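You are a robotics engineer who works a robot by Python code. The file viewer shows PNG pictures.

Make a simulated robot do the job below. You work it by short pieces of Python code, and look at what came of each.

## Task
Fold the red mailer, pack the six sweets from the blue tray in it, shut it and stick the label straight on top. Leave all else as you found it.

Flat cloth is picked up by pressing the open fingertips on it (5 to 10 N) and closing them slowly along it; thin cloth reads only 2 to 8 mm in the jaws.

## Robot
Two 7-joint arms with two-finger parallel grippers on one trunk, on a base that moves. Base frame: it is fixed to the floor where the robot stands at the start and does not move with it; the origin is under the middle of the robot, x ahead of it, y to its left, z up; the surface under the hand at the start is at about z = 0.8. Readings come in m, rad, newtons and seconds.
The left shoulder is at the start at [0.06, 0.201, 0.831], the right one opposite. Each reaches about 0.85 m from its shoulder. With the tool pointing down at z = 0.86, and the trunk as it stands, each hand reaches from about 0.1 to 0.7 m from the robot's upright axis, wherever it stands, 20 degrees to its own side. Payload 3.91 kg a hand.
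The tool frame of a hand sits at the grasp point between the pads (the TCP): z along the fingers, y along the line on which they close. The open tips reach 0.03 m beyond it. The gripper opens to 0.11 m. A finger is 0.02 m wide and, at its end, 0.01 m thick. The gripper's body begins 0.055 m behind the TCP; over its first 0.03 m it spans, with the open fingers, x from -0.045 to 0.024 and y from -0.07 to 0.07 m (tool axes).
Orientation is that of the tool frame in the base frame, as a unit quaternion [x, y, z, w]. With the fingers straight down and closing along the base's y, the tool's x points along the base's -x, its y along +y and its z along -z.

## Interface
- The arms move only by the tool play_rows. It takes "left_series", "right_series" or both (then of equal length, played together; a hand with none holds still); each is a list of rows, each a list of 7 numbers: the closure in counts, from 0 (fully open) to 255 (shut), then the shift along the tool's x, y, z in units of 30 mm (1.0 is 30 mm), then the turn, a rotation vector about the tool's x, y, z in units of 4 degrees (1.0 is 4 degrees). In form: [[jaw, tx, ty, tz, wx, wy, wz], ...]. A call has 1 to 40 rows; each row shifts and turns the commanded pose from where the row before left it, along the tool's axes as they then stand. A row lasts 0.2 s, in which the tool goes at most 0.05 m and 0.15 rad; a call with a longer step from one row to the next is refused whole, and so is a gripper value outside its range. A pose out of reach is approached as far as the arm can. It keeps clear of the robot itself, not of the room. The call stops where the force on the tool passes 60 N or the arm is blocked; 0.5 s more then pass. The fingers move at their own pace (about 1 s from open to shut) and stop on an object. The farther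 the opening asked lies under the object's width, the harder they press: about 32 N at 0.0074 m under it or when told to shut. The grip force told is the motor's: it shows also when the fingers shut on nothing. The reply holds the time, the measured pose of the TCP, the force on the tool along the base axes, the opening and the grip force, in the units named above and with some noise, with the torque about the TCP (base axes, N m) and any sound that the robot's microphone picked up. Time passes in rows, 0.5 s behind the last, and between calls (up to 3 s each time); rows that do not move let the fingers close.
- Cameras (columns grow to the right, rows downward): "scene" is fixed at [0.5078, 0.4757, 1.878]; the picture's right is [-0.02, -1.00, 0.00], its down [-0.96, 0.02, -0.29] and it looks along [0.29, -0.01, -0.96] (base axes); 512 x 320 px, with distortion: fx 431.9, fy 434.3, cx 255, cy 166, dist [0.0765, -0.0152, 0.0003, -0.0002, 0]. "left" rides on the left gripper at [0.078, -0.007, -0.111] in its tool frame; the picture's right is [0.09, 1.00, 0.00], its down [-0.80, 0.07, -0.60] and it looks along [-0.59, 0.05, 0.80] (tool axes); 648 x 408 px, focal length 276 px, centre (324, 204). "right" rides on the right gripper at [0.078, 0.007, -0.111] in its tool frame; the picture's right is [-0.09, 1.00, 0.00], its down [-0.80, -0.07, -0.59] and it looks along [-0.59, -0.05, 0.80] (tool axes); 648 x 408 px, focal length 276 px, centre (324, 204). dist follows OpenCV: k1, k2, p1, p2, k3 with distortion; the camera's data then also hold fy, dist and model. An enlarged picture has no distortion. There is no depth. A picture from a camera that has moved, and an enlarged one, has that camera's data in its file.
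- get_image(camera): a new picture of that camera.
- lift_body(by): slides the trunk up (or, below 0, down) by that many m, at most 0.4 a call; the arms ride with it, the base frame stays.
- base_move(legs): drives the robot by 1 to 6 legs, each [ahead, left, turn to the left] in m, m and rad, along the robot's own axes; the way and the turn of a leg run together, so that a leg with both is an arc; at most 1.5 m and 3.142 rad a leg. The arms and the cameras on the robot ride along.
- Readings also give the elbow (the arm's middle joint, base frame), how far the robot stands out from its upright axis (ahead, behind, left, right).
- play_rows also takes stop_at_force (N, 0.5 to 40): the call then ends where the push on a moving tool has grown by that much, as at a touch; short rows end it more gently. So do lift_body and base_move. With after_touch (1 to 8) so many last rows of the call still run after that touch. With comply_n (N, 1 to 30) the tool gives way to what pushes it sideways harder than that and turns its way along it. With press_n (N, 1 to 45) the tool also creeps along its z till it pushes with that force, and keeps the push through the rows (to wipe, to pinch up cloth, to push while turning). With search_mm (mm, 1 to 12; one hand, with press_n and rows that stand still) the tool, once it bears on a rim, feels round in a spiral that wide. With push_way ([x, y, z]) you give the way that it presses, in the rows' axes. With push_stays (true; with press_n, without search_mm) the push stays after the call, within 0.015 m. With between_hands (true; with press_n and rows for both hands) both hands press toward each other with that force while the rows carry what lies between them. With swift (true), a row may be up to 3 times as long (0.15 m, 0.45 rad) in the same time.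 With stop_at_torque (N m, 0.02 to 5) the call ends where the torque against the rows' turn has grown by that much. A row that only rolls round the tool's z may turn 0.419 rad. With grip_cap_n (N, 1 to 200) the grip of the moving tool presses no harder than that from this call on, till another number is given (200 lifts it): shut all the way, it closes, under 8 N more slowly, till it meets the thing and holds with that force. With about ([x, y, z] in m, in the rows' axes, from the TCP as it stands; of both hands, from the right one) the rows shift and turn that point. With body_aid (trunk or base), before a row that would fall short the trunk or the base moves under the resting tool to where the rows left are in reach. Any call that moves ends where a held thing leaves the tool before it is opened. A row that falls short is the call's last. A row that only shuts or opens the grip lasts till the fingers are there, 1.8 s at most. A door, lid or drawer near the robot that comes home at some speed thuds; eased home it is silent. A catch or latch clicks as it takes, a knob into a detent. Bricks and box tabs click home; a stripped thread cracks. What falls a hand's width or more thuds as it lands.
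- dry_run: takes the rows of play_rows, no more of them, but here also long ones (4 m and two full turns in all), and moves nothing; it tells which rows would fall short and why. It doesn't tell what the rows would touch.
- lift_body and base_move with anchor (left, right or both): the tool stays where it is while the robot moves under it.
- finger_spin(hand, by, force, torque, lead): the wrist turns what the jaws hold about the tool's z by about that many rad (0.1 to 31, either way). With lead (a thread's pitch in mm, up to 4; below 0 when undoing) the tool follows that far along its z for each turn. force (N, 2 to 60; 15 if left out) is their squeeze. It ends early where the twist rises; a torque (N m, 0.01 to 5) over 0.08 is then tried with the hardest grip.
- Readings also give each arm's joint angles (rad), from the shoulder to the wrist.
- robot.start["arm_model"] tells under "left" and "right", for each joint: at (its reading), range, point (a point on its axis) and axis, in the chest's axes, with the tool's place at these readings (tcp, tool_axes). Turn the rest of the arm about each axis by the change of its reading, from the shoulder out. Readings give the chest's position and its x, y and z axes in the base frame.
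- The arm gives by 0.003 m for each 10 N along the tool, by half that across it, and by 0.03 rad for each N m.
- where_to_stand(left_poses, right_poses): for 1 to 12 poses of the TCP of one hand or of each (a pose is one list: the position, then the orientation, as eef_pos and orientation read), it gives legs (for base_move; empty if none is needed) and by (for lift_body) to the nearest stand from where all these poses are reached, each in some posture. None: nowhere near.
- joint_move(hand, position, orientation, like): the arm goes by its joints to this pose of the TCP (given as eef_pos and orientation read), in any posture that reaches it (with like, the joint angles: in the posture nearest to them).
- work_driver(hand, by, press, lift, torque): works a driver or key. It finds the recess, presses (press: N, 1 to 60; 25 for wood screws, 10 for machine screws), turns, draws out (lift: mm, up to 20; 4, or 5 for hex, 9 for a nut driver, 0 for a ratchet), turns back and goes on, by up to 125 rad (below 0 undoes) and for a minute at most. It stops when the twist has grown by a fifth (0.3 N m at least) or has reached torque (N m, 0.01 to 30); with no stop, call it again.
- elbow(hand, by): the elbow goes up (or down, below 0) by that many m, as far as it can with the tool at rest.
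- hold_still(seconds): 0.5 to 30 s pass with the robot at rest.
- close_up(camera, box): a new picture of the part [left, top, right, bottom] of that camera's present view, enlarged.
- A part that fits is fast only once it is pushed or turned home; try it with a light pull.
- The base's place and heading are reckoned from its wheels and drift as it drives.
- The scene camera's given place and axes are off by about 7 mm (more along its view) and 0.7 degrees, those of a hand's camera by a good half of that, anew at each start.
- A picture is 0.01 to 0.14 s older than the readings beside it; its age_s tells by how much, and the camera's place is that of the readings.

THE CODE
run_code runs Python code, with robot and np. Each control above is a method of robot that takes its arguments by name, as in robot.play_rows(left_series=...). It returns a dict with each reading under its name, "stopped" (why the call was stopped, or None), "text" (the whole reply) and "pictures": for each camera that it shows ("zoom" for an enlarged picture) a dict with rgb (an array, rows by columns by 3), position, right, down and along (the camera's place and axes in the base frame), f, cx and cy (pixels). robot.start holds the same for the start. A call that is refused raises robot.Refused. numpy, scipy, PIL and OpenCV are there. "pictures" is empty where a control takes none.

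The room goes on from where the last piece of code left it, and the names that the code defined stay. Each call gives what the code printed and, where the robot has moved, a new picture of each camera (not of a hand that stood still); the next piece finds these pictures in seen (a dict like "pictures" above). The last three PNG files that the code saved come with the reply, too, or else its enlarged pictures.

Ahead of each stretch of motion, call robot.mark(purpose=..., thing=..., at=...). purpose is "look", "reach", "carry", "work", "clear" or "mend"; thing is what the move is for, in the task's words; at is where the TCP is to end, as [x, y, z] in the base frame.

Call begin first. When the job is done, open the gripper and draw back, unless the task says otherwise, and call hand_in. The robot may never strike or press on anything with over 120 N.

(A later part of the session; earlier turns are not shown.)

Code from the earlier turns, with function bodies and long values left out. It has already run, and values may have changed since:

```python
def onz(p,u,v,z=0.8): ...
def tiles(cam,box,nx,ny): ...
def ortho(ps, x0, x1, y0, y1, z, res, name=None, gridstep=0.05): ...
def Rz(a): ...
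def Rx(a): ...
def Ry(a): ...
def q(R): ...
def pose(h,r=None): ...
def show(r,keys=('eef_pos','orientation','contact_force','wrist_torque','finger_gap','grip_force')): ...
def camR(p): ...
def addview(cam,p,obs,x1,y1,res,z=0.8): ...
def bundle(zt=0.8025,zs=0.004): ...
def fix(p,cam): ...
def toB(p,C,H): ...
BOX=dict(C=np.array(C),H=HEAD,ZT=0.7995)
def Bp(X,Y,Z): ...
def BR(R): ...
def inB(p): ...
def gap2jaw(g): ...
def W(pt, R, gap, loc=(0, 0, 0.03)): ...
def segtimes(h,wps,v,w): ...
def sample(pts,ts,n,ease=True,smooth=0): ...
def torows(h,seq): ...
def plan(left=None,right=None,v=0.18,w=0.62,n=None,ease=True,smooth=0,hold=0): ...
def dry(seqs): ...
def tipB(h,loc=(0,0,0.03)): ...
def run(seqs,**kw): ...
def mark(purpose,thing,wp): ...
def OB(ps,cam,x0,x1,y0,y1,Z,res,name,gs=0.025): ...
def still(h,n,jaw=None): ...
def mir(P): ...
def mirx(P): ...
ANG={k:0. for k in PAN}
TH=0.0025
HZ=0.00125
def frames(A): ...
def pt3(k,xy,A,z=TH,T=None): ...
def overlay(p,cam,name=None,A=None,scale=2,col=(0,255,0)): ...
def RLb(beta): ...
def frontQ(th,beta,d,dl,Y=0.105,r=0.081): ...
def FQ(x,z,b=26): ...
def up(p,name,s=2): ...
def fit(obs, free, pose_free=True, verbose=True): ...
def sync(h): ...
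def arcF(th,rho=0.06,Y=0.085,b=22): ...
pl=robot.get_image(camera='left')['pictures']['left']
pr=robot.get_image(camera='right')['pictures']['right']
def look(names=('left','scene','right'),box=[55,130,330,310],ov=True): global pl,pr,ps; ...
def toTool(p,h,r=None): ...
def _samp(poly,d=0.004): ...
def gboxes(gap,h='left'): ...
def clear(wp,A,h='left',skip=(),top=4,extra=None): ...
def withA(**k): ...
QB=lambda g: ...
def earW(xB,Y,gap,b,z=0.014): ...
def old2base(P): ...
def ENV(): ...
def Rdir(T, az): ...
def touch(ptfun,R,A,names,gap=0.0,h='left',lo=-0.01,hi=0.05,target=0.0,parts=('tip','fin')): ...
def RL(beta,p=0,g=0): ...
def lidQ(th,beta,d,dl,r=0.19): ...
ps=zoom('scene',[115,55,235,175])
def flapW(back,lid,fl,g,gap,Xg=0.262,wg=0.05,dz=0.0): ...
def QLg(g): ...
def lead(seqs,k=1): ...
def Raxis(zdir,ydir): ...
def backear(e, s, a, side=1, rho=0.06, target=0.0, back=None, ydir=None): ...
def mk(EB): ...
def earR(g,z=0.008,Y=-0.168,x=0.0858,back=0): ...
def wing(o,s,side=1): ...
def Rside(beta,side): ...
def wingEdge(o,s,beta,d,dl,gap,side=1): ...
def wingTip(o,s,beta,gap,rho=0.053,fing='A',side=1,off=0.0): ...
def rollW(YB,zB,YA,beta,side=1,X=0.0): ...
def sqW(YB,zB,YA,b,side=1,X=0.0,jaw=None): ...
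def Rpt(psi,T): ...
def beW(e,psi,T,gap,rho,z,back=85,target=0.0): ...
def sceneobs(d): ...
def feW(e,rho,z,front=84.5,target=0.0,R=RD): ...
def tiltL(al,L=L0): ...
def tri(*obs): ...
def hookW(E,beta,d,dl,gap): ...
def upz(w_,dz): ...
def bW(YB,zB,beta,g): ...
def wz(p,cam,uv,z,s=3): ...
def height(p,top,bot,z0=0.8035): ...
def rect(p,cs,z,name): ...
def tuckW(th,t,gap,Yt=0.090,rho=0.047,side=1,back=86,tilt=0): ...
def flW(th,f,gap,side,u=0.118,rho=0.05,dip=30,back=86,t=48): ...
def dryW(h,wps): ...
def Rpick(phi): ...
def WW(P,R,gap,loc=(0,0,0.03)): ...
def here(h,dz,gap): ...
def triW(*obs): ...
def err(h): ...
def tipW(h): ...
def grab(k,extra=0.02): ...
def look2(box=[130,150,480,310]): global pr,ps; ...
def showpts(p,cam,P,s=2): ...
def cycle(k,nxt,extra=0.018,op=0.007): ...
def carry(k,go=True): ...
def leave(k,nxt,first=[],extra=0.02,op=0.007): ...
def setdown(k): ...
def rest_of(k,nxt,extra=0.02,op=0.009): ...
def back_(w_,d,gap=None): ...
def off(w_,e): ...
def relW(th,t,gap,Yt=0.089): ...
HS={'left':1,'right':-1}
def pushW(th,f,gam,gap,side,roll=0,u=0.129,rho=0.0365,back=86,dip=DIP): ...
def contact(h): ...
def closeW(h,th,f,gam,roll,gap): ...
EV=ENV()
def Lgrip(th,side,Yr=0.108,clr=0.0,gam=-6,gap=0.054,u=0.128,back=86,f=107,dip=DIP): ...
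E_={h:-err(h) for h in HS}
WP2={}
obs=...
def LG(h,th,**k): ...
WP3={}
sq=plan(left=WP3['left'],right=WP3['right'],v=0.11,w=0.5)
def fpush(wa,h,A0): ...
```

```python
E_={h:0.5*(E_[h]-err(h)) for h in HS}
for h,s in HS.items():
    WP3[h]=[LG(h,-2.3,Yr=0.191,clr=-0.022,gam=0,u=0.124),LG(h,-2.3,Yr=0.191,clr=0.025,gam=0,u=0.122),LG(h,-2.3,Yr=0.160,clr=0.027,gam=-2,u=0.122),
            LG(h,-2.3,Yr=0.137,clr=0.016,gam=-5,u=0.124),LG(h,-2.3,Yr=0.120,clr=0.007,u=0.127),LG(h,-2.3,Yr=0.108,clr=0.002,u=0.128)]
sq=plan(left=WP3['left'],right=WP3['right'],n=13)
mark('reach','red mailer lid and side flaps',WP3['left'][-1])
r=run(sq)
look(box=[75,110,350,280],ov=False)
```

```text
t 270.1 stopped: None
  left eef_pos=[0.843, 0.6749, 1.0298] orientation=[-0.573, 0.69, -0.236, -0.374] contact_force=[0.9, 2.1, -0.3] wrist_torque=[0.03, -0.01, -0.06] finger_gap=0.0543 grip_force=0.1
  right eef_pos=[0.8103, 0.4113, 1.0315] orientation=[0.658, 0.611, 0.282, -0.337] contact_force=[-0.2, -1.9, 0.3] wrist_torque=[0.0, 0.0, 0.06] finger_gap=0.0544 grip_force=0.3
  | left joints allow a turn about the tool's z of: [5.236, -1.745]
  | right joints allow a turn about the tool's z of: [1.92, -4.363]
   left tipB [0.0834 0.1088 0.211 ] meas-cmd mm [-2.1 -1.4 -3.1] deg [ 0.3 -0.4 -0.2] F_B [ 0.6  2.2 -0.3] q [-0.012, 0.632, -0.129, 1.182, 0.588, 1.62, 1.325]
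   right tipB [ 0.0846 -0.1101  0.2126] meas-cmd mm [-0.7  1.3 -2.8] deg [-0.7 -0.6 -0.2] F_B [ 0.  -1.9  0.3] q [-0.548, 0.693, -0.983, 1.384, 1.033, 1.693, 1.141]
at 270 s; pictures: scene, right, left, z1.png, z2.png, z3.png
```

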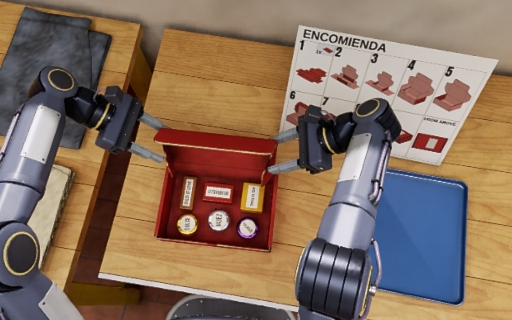

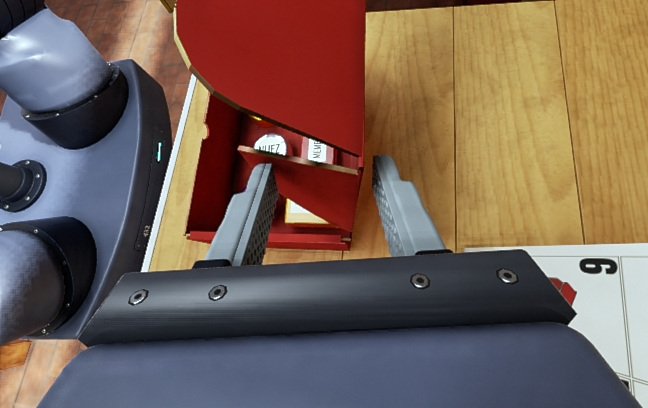

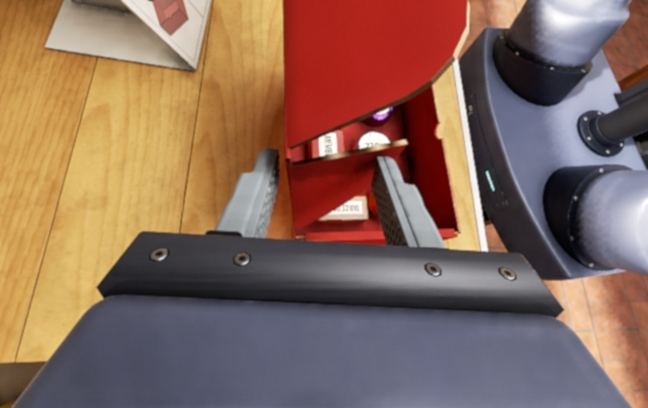

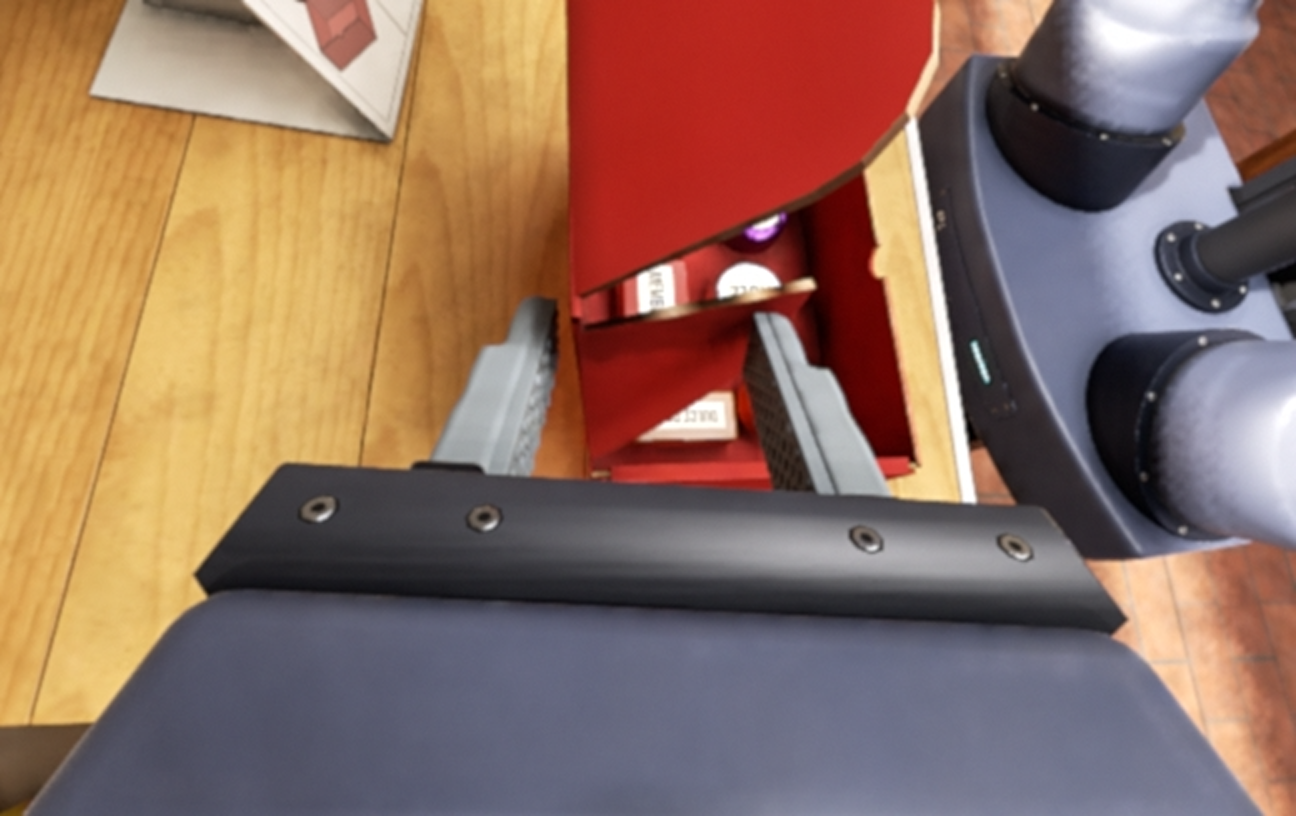

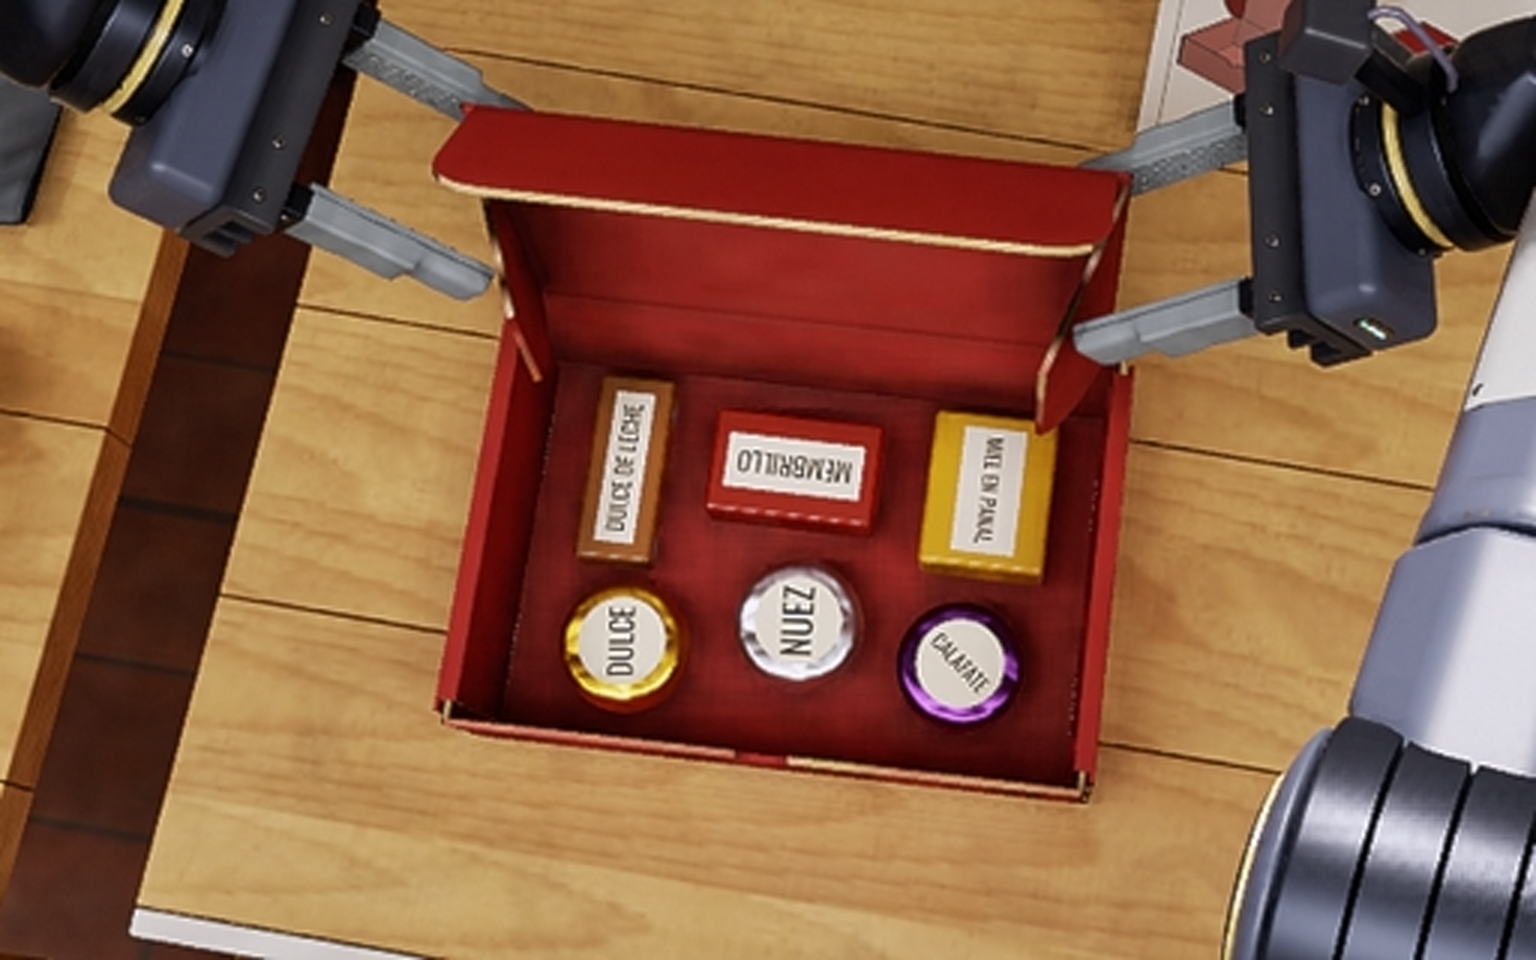

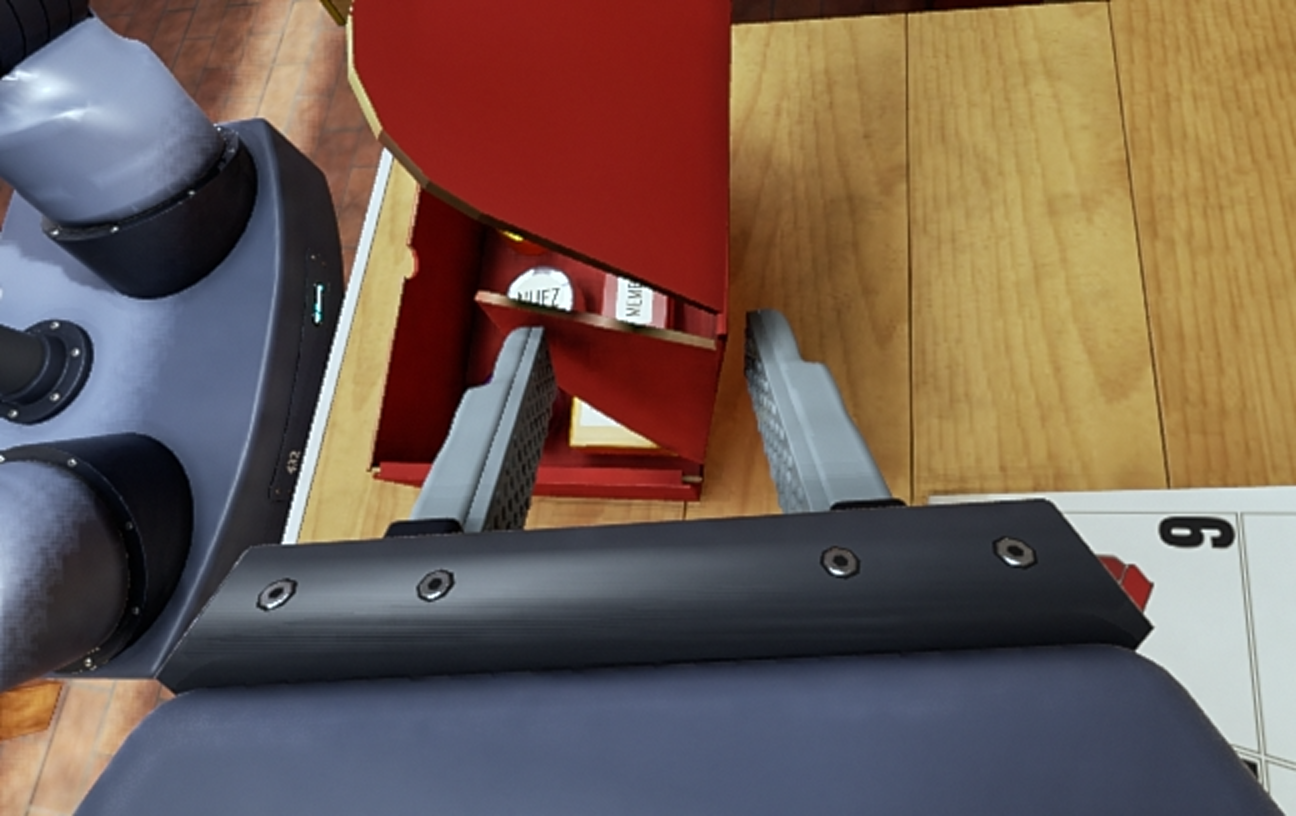

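```python
ANG['fL']=105;ANG['fR']=105
obs=sceneobs(dict(fwL=(444,719),fwR=(1086,799),lidL=(462,104),lidR=(1131,173)))
obs+=[(ps,'scene','fL',(0.243,0.195),(538,378),3,HZ),(ps,'scene','fR',(0.243,-0.195),(1041,430),3,HZ),
      (pl,'left','fL',(0.307,0.195),(812,285),2,HZ),(pr,'right','fR',(0.307,-0.195),(478,296),2,HZ),
      (pl,'left','front',(-0.1683,0.1313),(915,466),2,HZ),(pr,'right','front',(-0.1683,-0.1313),(372,468),2,HZ)]
fit(obs,['lid','fL','fR'])
E_={h:0.5*(E_[h]-err(h)) for h in HS}
def closeW(h,th):
    u=np.interp(th,[3,35],[0.128,0.118]); gam=np.interp(th,[30,50],[-6,-27])
    return LG(h,th,u=u,gam=gam)
THS=[2,8,14,20,26,32,38,44,50]
sq=plan(left=[closeW('left',t) for t in THS],right=[closeW('right',t) for t in THS],v=0.08,w=0.45)
dry(sq)
for h in HS:
    for t in (20,38,50):
        wa=off(closeW(h,t),-E_[h]); print(h,t,clear(wa,withA(lid=t,fL=88,fR=88),h,top=4,extra=EV))
# tuck clamp poses
for tilt in (-12,-20,-28):
  for th,t in ((50,50),(62,92),(70,99),(77,97)):
    wp,A=tuckW(th,t,0.002,Yt=0.102,rho=0.043,side=-1,tilt=tilt); A['fL']=A['fR']=88
    print(tilt,th,t,clear(wp,A,'right',skip=('tuck',),top=3,extra=EV),'tip',np.round(pt3('tuck',(0.4145,0),A,0),4))
```

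```text
shift mm [-1.2  0.7] dH -0.38 {'lid': np.float64(-2.1), 'fL': np.float64(108.8), 'fR': np.float64(109.2)} res mm [-1.2  0.5 -1.8 -2.2  0.9  0.4  0.8  1.5 -1.4  0.4 -0.2  1.7 -2.  -0.7
  1.9  0.4  1.7  0.3  0.2  2.4]
{'C': array([0.73792521, 0.55565357]), 'H': np.float64(-7.661918865949939), 'ZT': 0.8005}
dry(13 rows): every row is in reach
left 20 [(-5.8, 'tipp', 'fL'), (-1.3, 'finp', 'fL'), (-0.4, 'tipm', 'lid'), (1.2, 'finm', 'lid')]
left 38 [(-5.7, 'tipp', 'fL'), (-0.9, 'tipm', 'lid'), (2.6, 'finm', 'lid'), (3.6, 'finm', 'fL')]
left 50 [(-1.6, 'tipm', 'lid'), (2.0, 'tipp', 'fL'), (4.6, 'finm', 'lid'), (6.6, 'finm', 'fL')]
right 20 [(-5.8, 'tipm', 'fR'), (-1.3, 'finm', 'fR'), (-0.3, 'tipp', 'lid'), (1.1, 'finp', 'lid')]
right 38 [(-5.7, 'tipm', 'fR'), (-0.9, 'tipp', 'lid'), (2.6, 'finp', 'lid'), (3.6, 'finp', 'fR')]
right 50 [(-1.0, 'tipp', 'lid'), (2.0, 'tipm', 'fR'), (4.9, 'finp', 'lid'), (6.6, 'finp', 'fR')]
-12 50 50 [(19.2, 'finm', 'fR'), (25.0, 'finm', 'lid'), (25.0, 'finp', 'lid')] tip [-0.1039  0.      0.1941]
-12 62 92 [(-2.4, 'finm', 'fR'), (4.1, 'tipm', 'fR'), (14.1, 'finp', 'fR')] tip [-0.0894  0.      0.1081]
-12 70 99 [(-3.5, 'finm', 'fR'), (1.1, 'tipm', 'fR'), (11.1, 'finp', 'fR')] tip [-0.0824  0.      0.0794]
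-12 77 97 [(-3.6, 'finm', 'fR'), (-3.5, 'finm', 'iR'), (-3.5, 'finm', 'sR')] tip [-0.0832  0.      0.0585]
-20 50 50 [(15.5, 'finm', 'fR'), (20.5, 'finm', 'lid'), (20.5, 'finp', 'lid')] tip [-0.1039  0.      0.1941]
-20 62 92 [(-3.4, 'finm', 'fR'), (4.7, 'tipm', 'fR'), (13.0, 'finp', 'fR')] tip [-0.0894  0.      0.1081]
-20 70 99 [(-5.1, 'finm', 'fR'), (1.2, 'tipm', 'fR'), (10.4, 'finp', 'fR')] tip [-0.0824  0.      0.0794]
-20 77 97 [(-5.2, 'finm', 'fR'), (-0.7, 'finm', 'sR'), (-0.6, 'finm', 'iR')] tip [-0.0832  0.      0.0585]
-28 50 50 [(11.2, 'finm', 'fR'), (15.4, 'finm', 'lid'), (15.4, 'finp', 'lid')] tip [-0.1039  0.      0.1941]
-28 62 92 [(-4.3, 'finm', 'fR'), (5.0, 'tipm', 'fR'), (11.6, 'finp', 'fR')] tip [-0.0894  0.      0.1081]
-28 70 99 [(-6.8, 'finm', 'fR'), (1.1, 'tipm', 'fR'), (9.6, 'finp', 'fR')] tip [-0.0824  0.      0.0794]
-28 77 97 [(-6.1, 'finm', 'fR'), (2.3, 'tipm', 'fR'), (2.4, 'finm', 'iR')] tip [-0.0832  0.      0.0585]
at 270 s; pictures: scene
```

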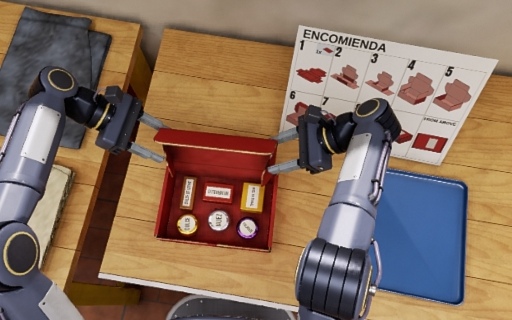

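```python
mark('work','red mailer lid',closeW('left',50))
sq=plan(left=[closeW('left',t) for t in THS],right=[closeW('right',t) for t in THS],n=15,hold=3)
r=run(sq)
print(r['text'])
look(box=[75,110,350,280],ov=False)
```

```text
t 273.8 stopped: None
  left eef_pos=[0.7443, 0.6977, 0.9709] orientation=[-0.282, 0.875, -0.388, -0.066] contact_force=[0.4, 0.1, 0.8] wrist_torque=[-0.02, -0.01, 0.0] finger_gap=0.0543 grip_force=0.1
  right eef_pos=[0.7056, 0.4173, 0.9682] orientation=[0.398, 0.827, 0.397, -0.01] contact_force=[0.4, 0.0, 2.1] wrist_torque=[0.07, -0.06, -0.04] finger_gap=0.0544 grip_force=0.8
  | left_mean force: [-0.26, 0.04, -0.26]
  | right_mean force: [1.18, -0.83, 2.82]
  | left joints allow a turn about the tool's z of: [3.316, -2.967]
  | right joints allow a turn about the tool's z of: [3.142, -3.142]
   left tipB [-0.0067  0.1207  0.1497] meas-cmd mm [-1.  -0.1 -1.1] deg [ 0.5 -0.6 -0.2] F_B [0.4 0.2 0.8] q [0.108, 0.223, -0.051, 1.927, 0.579, 0.991, 0.175]
   right tipB [-0.0073 -0.1205  0.1472] meas-cmd mm [-1.3  0.8 -4.3] deg [-0.3 -0.8 -0.3] F_B [0.4 0.1 2.1] q [-0.894, 0.23, -1.056, 2.114, 0.888, 0.894, 0.084]
t: 273.8
left_eef_pos: [0.7443, 0.6977, 0.9709]
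left_orientation: [-0.282, 0.875, -0.388, -0.066]
left_contact_force: [0.4, 0.1, 0.8]
left_mean force: [-0.26, 0.04, -0.26]
left_wrist_torque: [-0.02, -0.01, 0.0]
left_finger_gap: 0.0543
left_grip_force: 0.1
left_joint angles: [0.108, 0.223, -0.051, 1.927, 0.579, 0.991, 0.175]
left_elbow: [0.4651, 0.881, 1.2889]
right_eef_pos: [0.7056, 0.4173, 0.9682]
right_orientation: [0.398, 0.827, 0.397, -0.01]
right_contact_force: [0.4, 0.0, 2.1]
right_mean force: [1.18, -0.83, 2.82]
right_wrist_torque: [0.07, -0.06, -0.04]
right_finger_gap: 0.0544
right_grip_force: 0.8
right_joint angles: [-0.894, 0.23, -1.056, 2.114, 0.888, 0.894, 0.084]
right_elbow: [0.4073, 0.3033, 1.3104]
left joints allow a turn about the tool's z of: [3.316, -2.967]
right joints allow a turn about the tool's z of: [3.142, -3.142]
trunk travel left (down, up): [-0.425, 0.165]
robot x, y, heading: [0.3119, 0.562, -0.064]
stands out: [0.467, 0.287, 0.385, 0.328]
chest position: [0.3142, 0.5659, 0.9804]
chest axes: [[0.9983, -0.0587, -0.0013], [0.0587, 0.9983, -0.0002], [0.0013, 0.0001, 1.0]]
at 274 s; pictures: scene, right, left, z1.png, z2.png, z3.png
```

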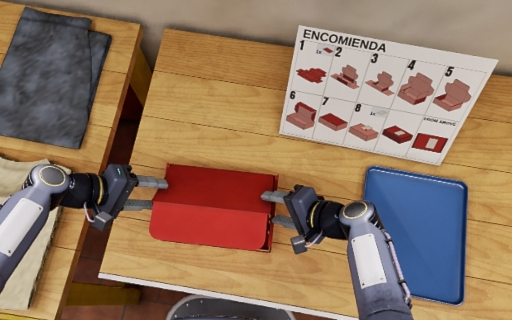

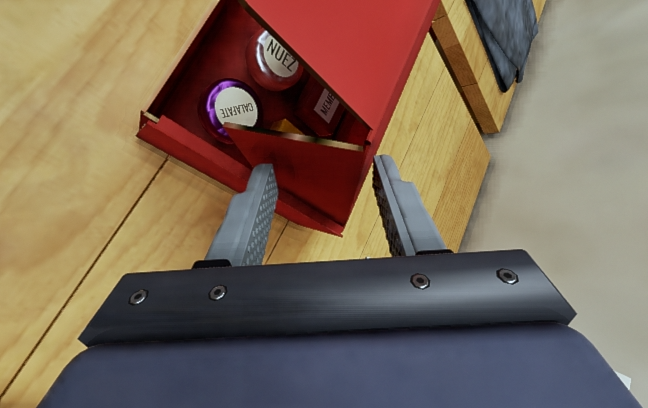

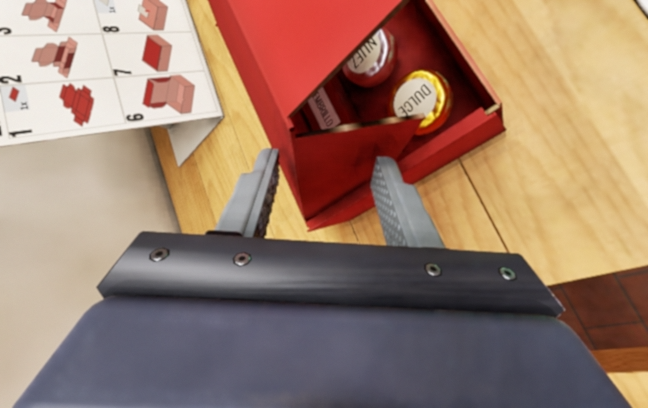

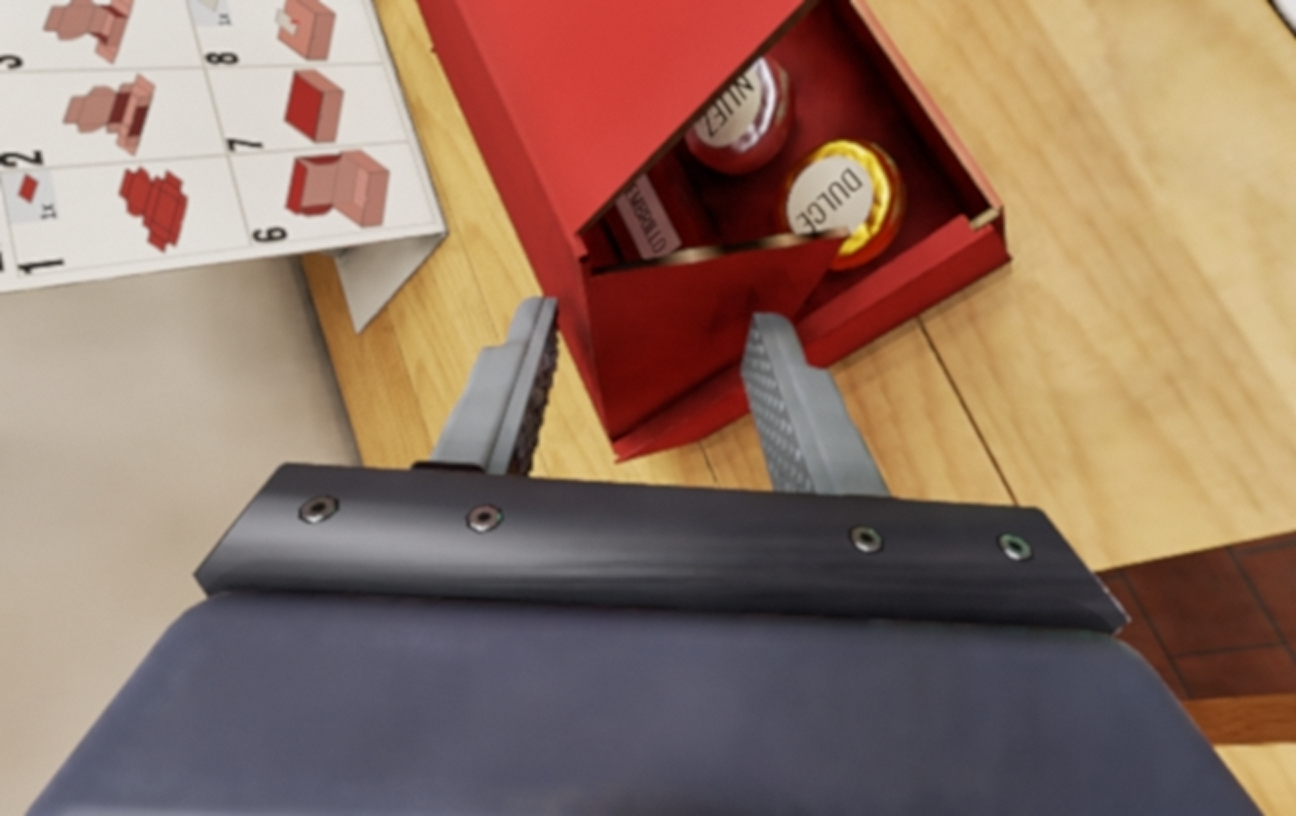

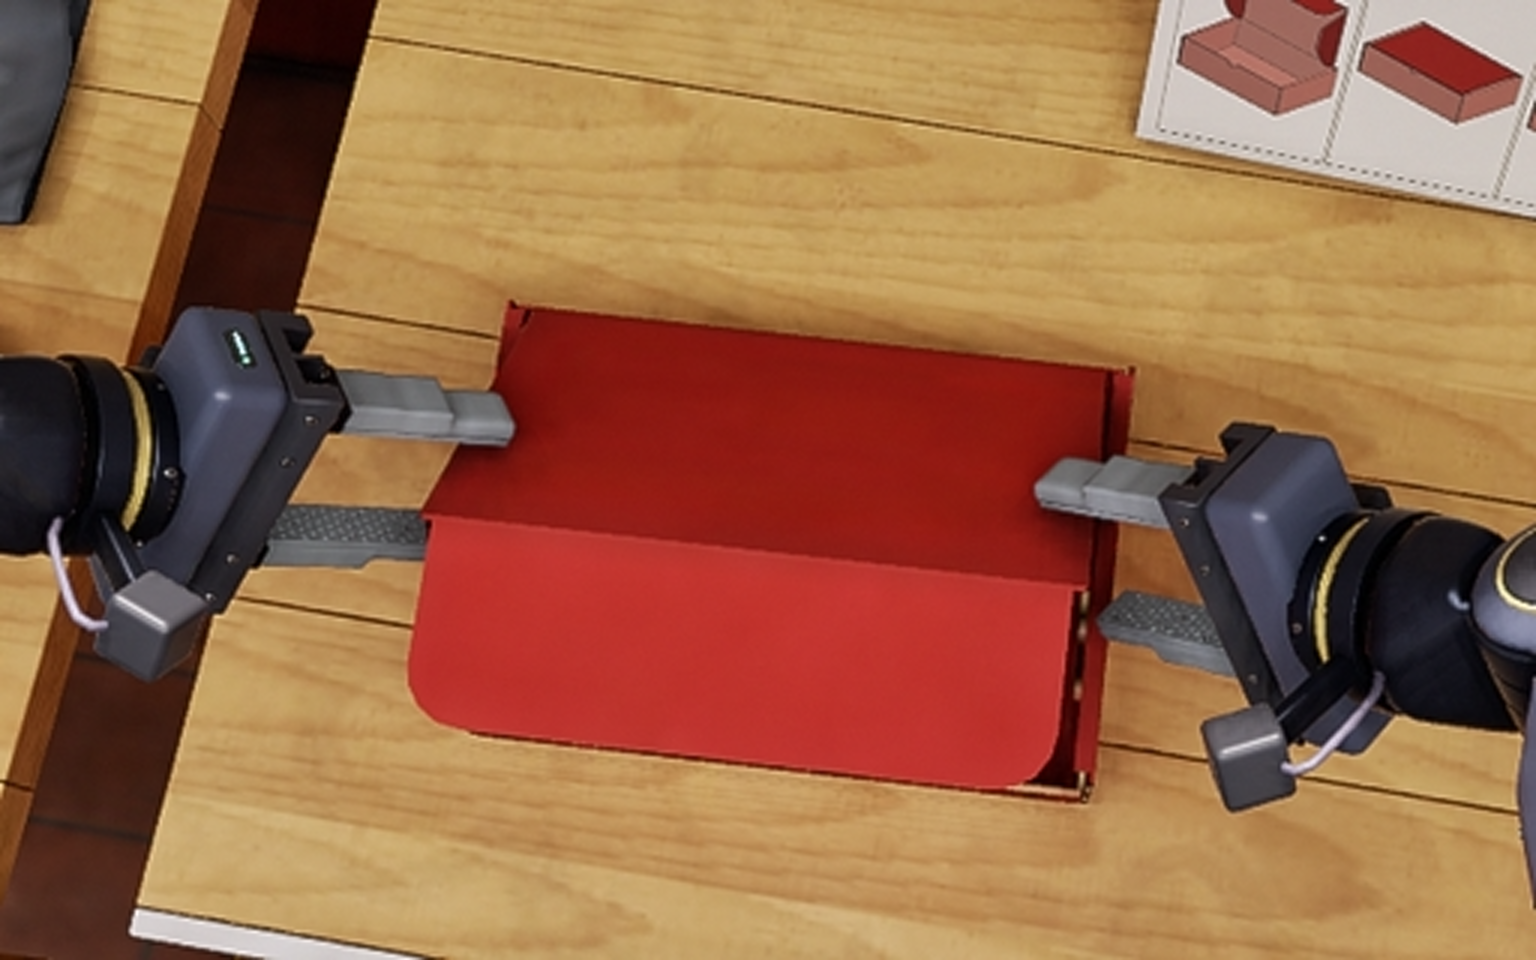

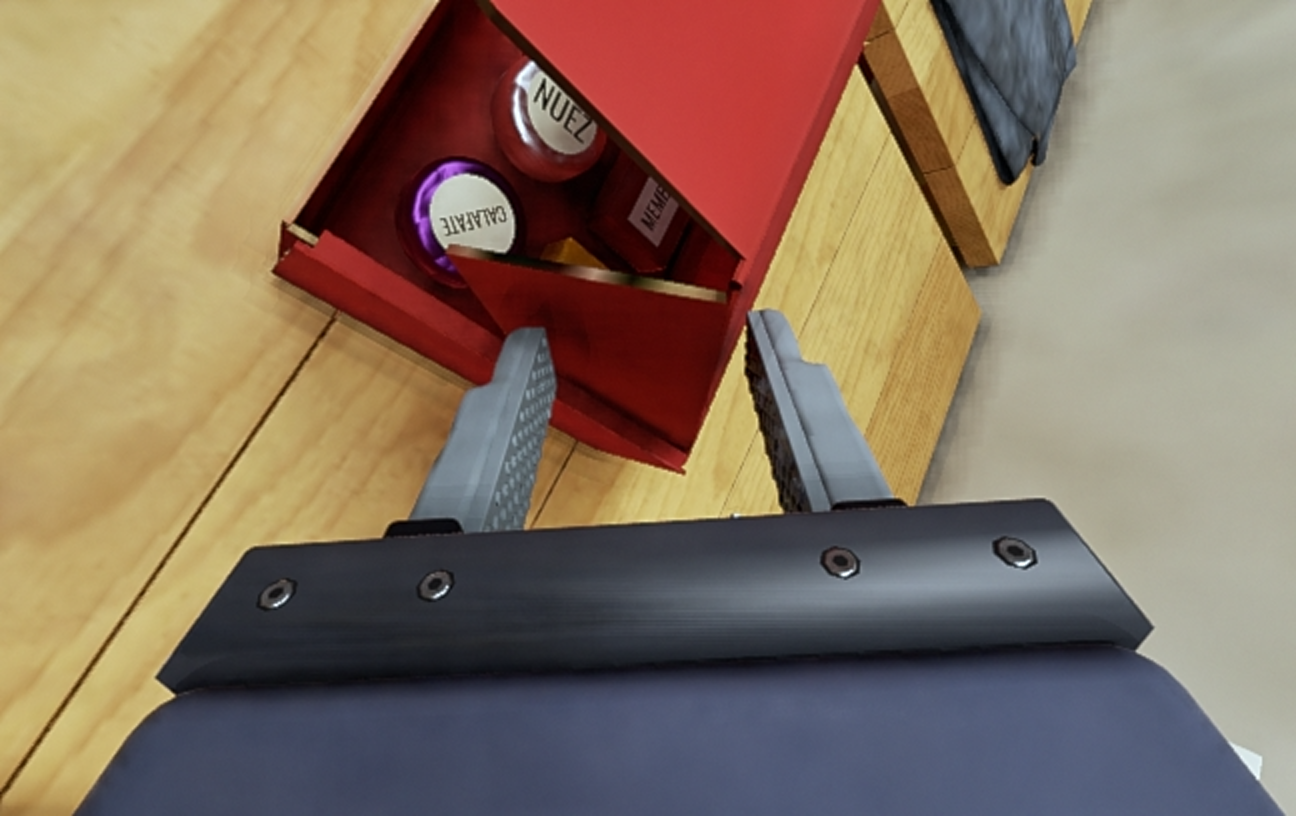

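```python
ANG.update(lid=50,fL=87,fR=87)
obs=sceneobs(dict(fwR=(1086,799),lidL=(424,517),lidR=(1087,586),bwL=(512,303),bwR=(1133,370)))
obs+=[(ps,'scene','tuck',(0.4145,0.098),(456,729),3,0),(ps,'scene','tuck',(0.4145,-0.098),(1005,788),3,0),
      (pl,'left','fL',(0.307,0.195),(846,233),2,HZ),(pr,'right','fR',(0.307,-0.195),(448,250),2,HZ),
      (pl,'left','front',(-0.1683,0.1313),(1002,210),2,0),(pr,'right','front',(-0.1683,-0.1313),(282,222),2,0),
      (pl,'left','lid',(0.339,0.123),(583,257),2,0),(pr,'right','lid',(0.339,-0.123),(744,286),2,0),
      (pl,'left','back',(0.169,0.1313),(616,460),2,HZ),(pr,'right','back',(0.169,-0.1313),(686,472),2,HZ)]
fit(obs,['lid','fL','fR','tuck','back','front'])
look(box=[75,110,350,280],ov=True)
```

```text
shift mm [-12.8   1.7] dH 0.32 {'lid': np.float64(53.8), 'fL': np.float64(88.4), 'fR': np.float64(90.5), 'tuck': np.float64(45.6), 'back': np.float64(81.3), 'front': np.float64(94.8)} res mm [-1.4 -1.6 -0.3  1.4  0.4  2.   1.1  2.4 -4.2  0.9 -0.6  0.3 -2.4  0.4
 -1.4  0.8  1.7  1.   0.9 -1.7 -0.5  1.9 -3.   1.6 -2.7  2.9 -3.5 -0.9
 -0.4 -1.7]
{'C': array([0.72508542, 0.55732096]), 'H': np.float64(-7.340068058273782), 'ZT': 0.8005}
at 274 s; pictures: z1.png, z2.png, z3.png
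```

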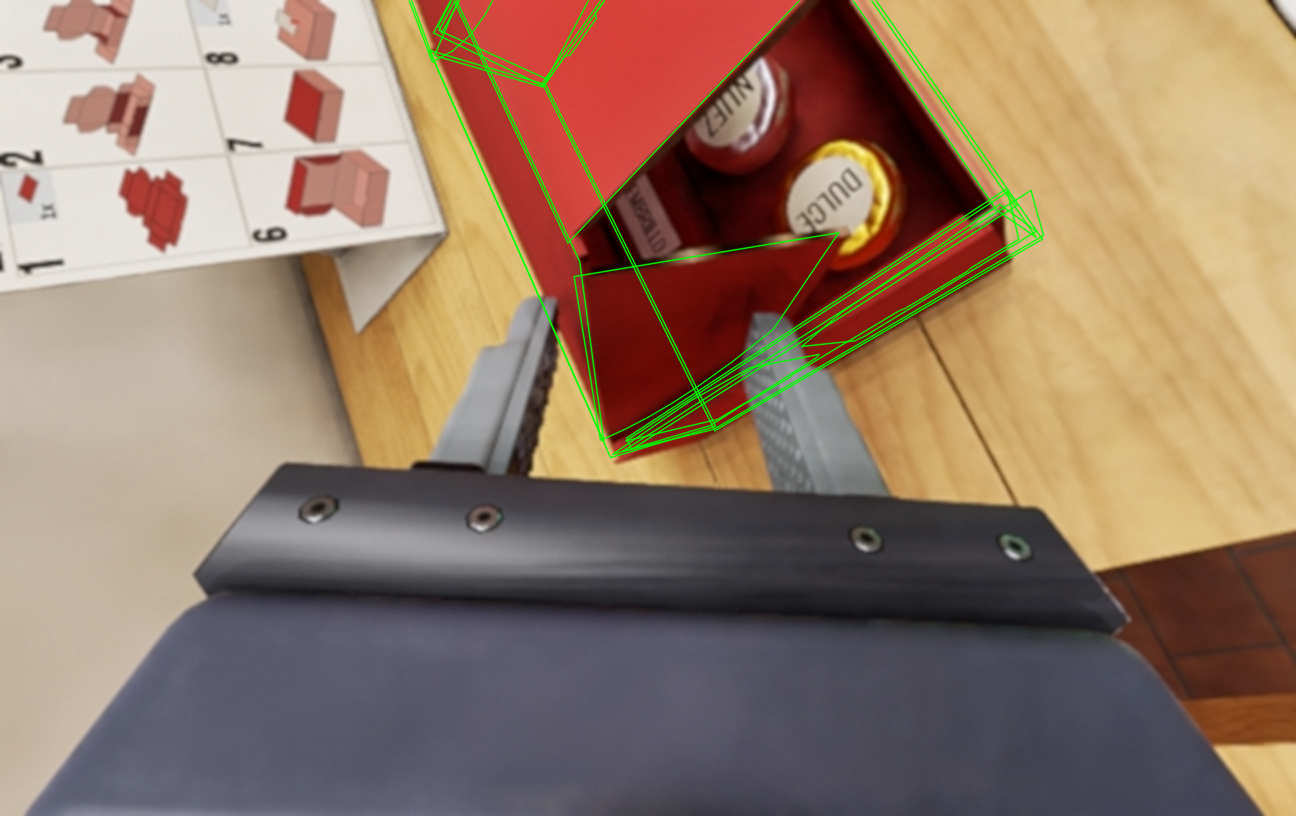

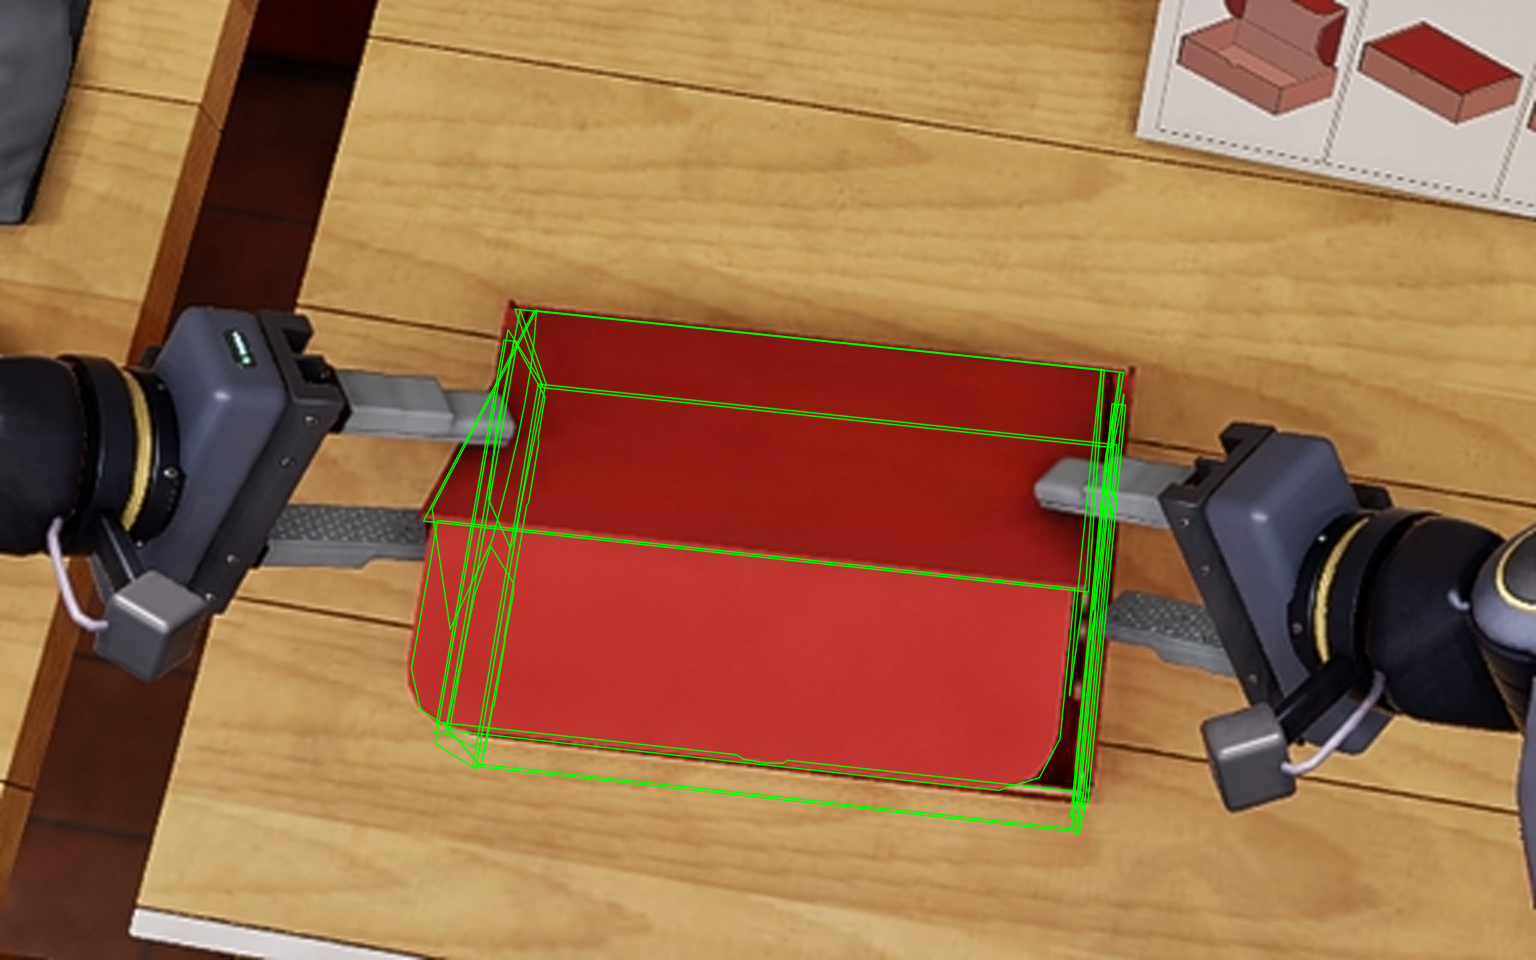

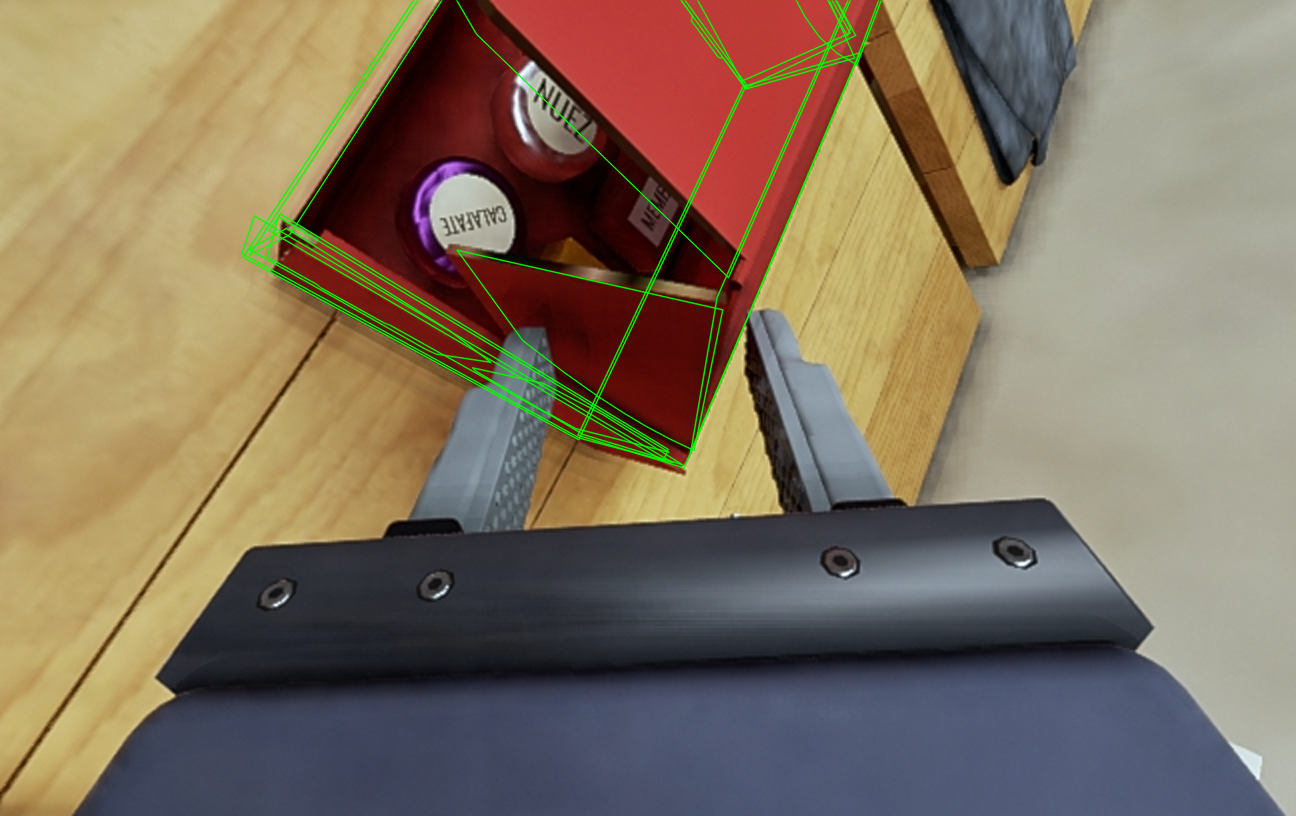

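```python
BOX['C']=np.array([0.73792521,0.55565357]); BOX['H']=-7.66; ANG.update(front=86.5,back=88,lid=48)
obs2=obs+[(pl,'left','floor',(-0.0885,0.1345),(1012,260),2,0),(pr,'right','floor',(-0.0885,-0.1345),(273,273),2,0)]
fit(obs,['lid','fL','fR','tuck','back'],pose_free=True)
look(box=[75,110,350,280],ov=True)
print('hinge',pt3('back',(0.1695,0),ANG,HZ),'crease',pt3('lid',(0.339,0),ANG,HZ),'tip',pt3('tuck',(0.4145,0),ANG,HZ),'front top',pt3('front',(-0.1683,0.1),ANG,TH),TH,HZ)
for h,s in HS.items():
    p,R=pose(h); print(h,[np.round(inB(p+R@np.array([x,-s*0.027,0.03])),4) for x in(-0.009,0.009)],[np.round(inB(p+R@np.array([x,s*0.037,0.03])),4) for x in(-0.009,0.009)],clear((p,R,gap2jaw(0.0543)),ANG,h,top=3))
```

```text
shift mm [-1.3  0.1] dH 0.32 {'lid': np.float64(45.5), 'fL': np.float64(88.1), 'fR': np.float64(90.4), 'tuck': np.float64(45.3), 'back': np.float64(89.7)} res mm [-1.3 -1.6 -0.5  1.5  0.4  2.2  0.9  2.4 -4.2  0.9 -0.8  0.5 -2.4  0.6
 -1.3  0.8  1.6  0.9  0.9 -1.7 -0.6  2.  -3.4  1.3 -2.3  2.7 -4.  -0.8
  0.1 -1.6]
{'C': array([0.7366185 , 0.55578727]), 'H': np.float64(-7.341485956365094), 'ZT': 0.8005}
hinge [0.08796139 0.         0.0832487 ] crease [-0.03232354  0.          0.20267142] tip [-0.10782029  0.          0.20197073] front top [-0.09118505  0.1         0.0819756 ] 0.0025 0.00125
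left [array([0.0187, 0.1131, 0.164 ]), array([0.0048, 0.1033, 0.17  ])] [array([-0.0203,  0.143 ,  0.1229]), array([-0.0342,  0.1331,  0.129 ])] [(2.3, 'tipm', 'lid'), (3.2, 'tipp', 'fL'), (8.9, 'finm', 'lid')]
right [array([ 0.0167, -0.1133,  0.1617]), array([ 0.003 , -0.1032,  0.1677])] [array([-0.0226, -0.1421,  0.1202]), array([-0.0363, -0.132 ,  0.1262])] [(-0.9, 'tipp', 'lid'), (3.8, 'tipm', 'fR'), (5.9, 'finp', 'lid')]
at 274 s; pictures: z1.png, z2.png, z3.png
```

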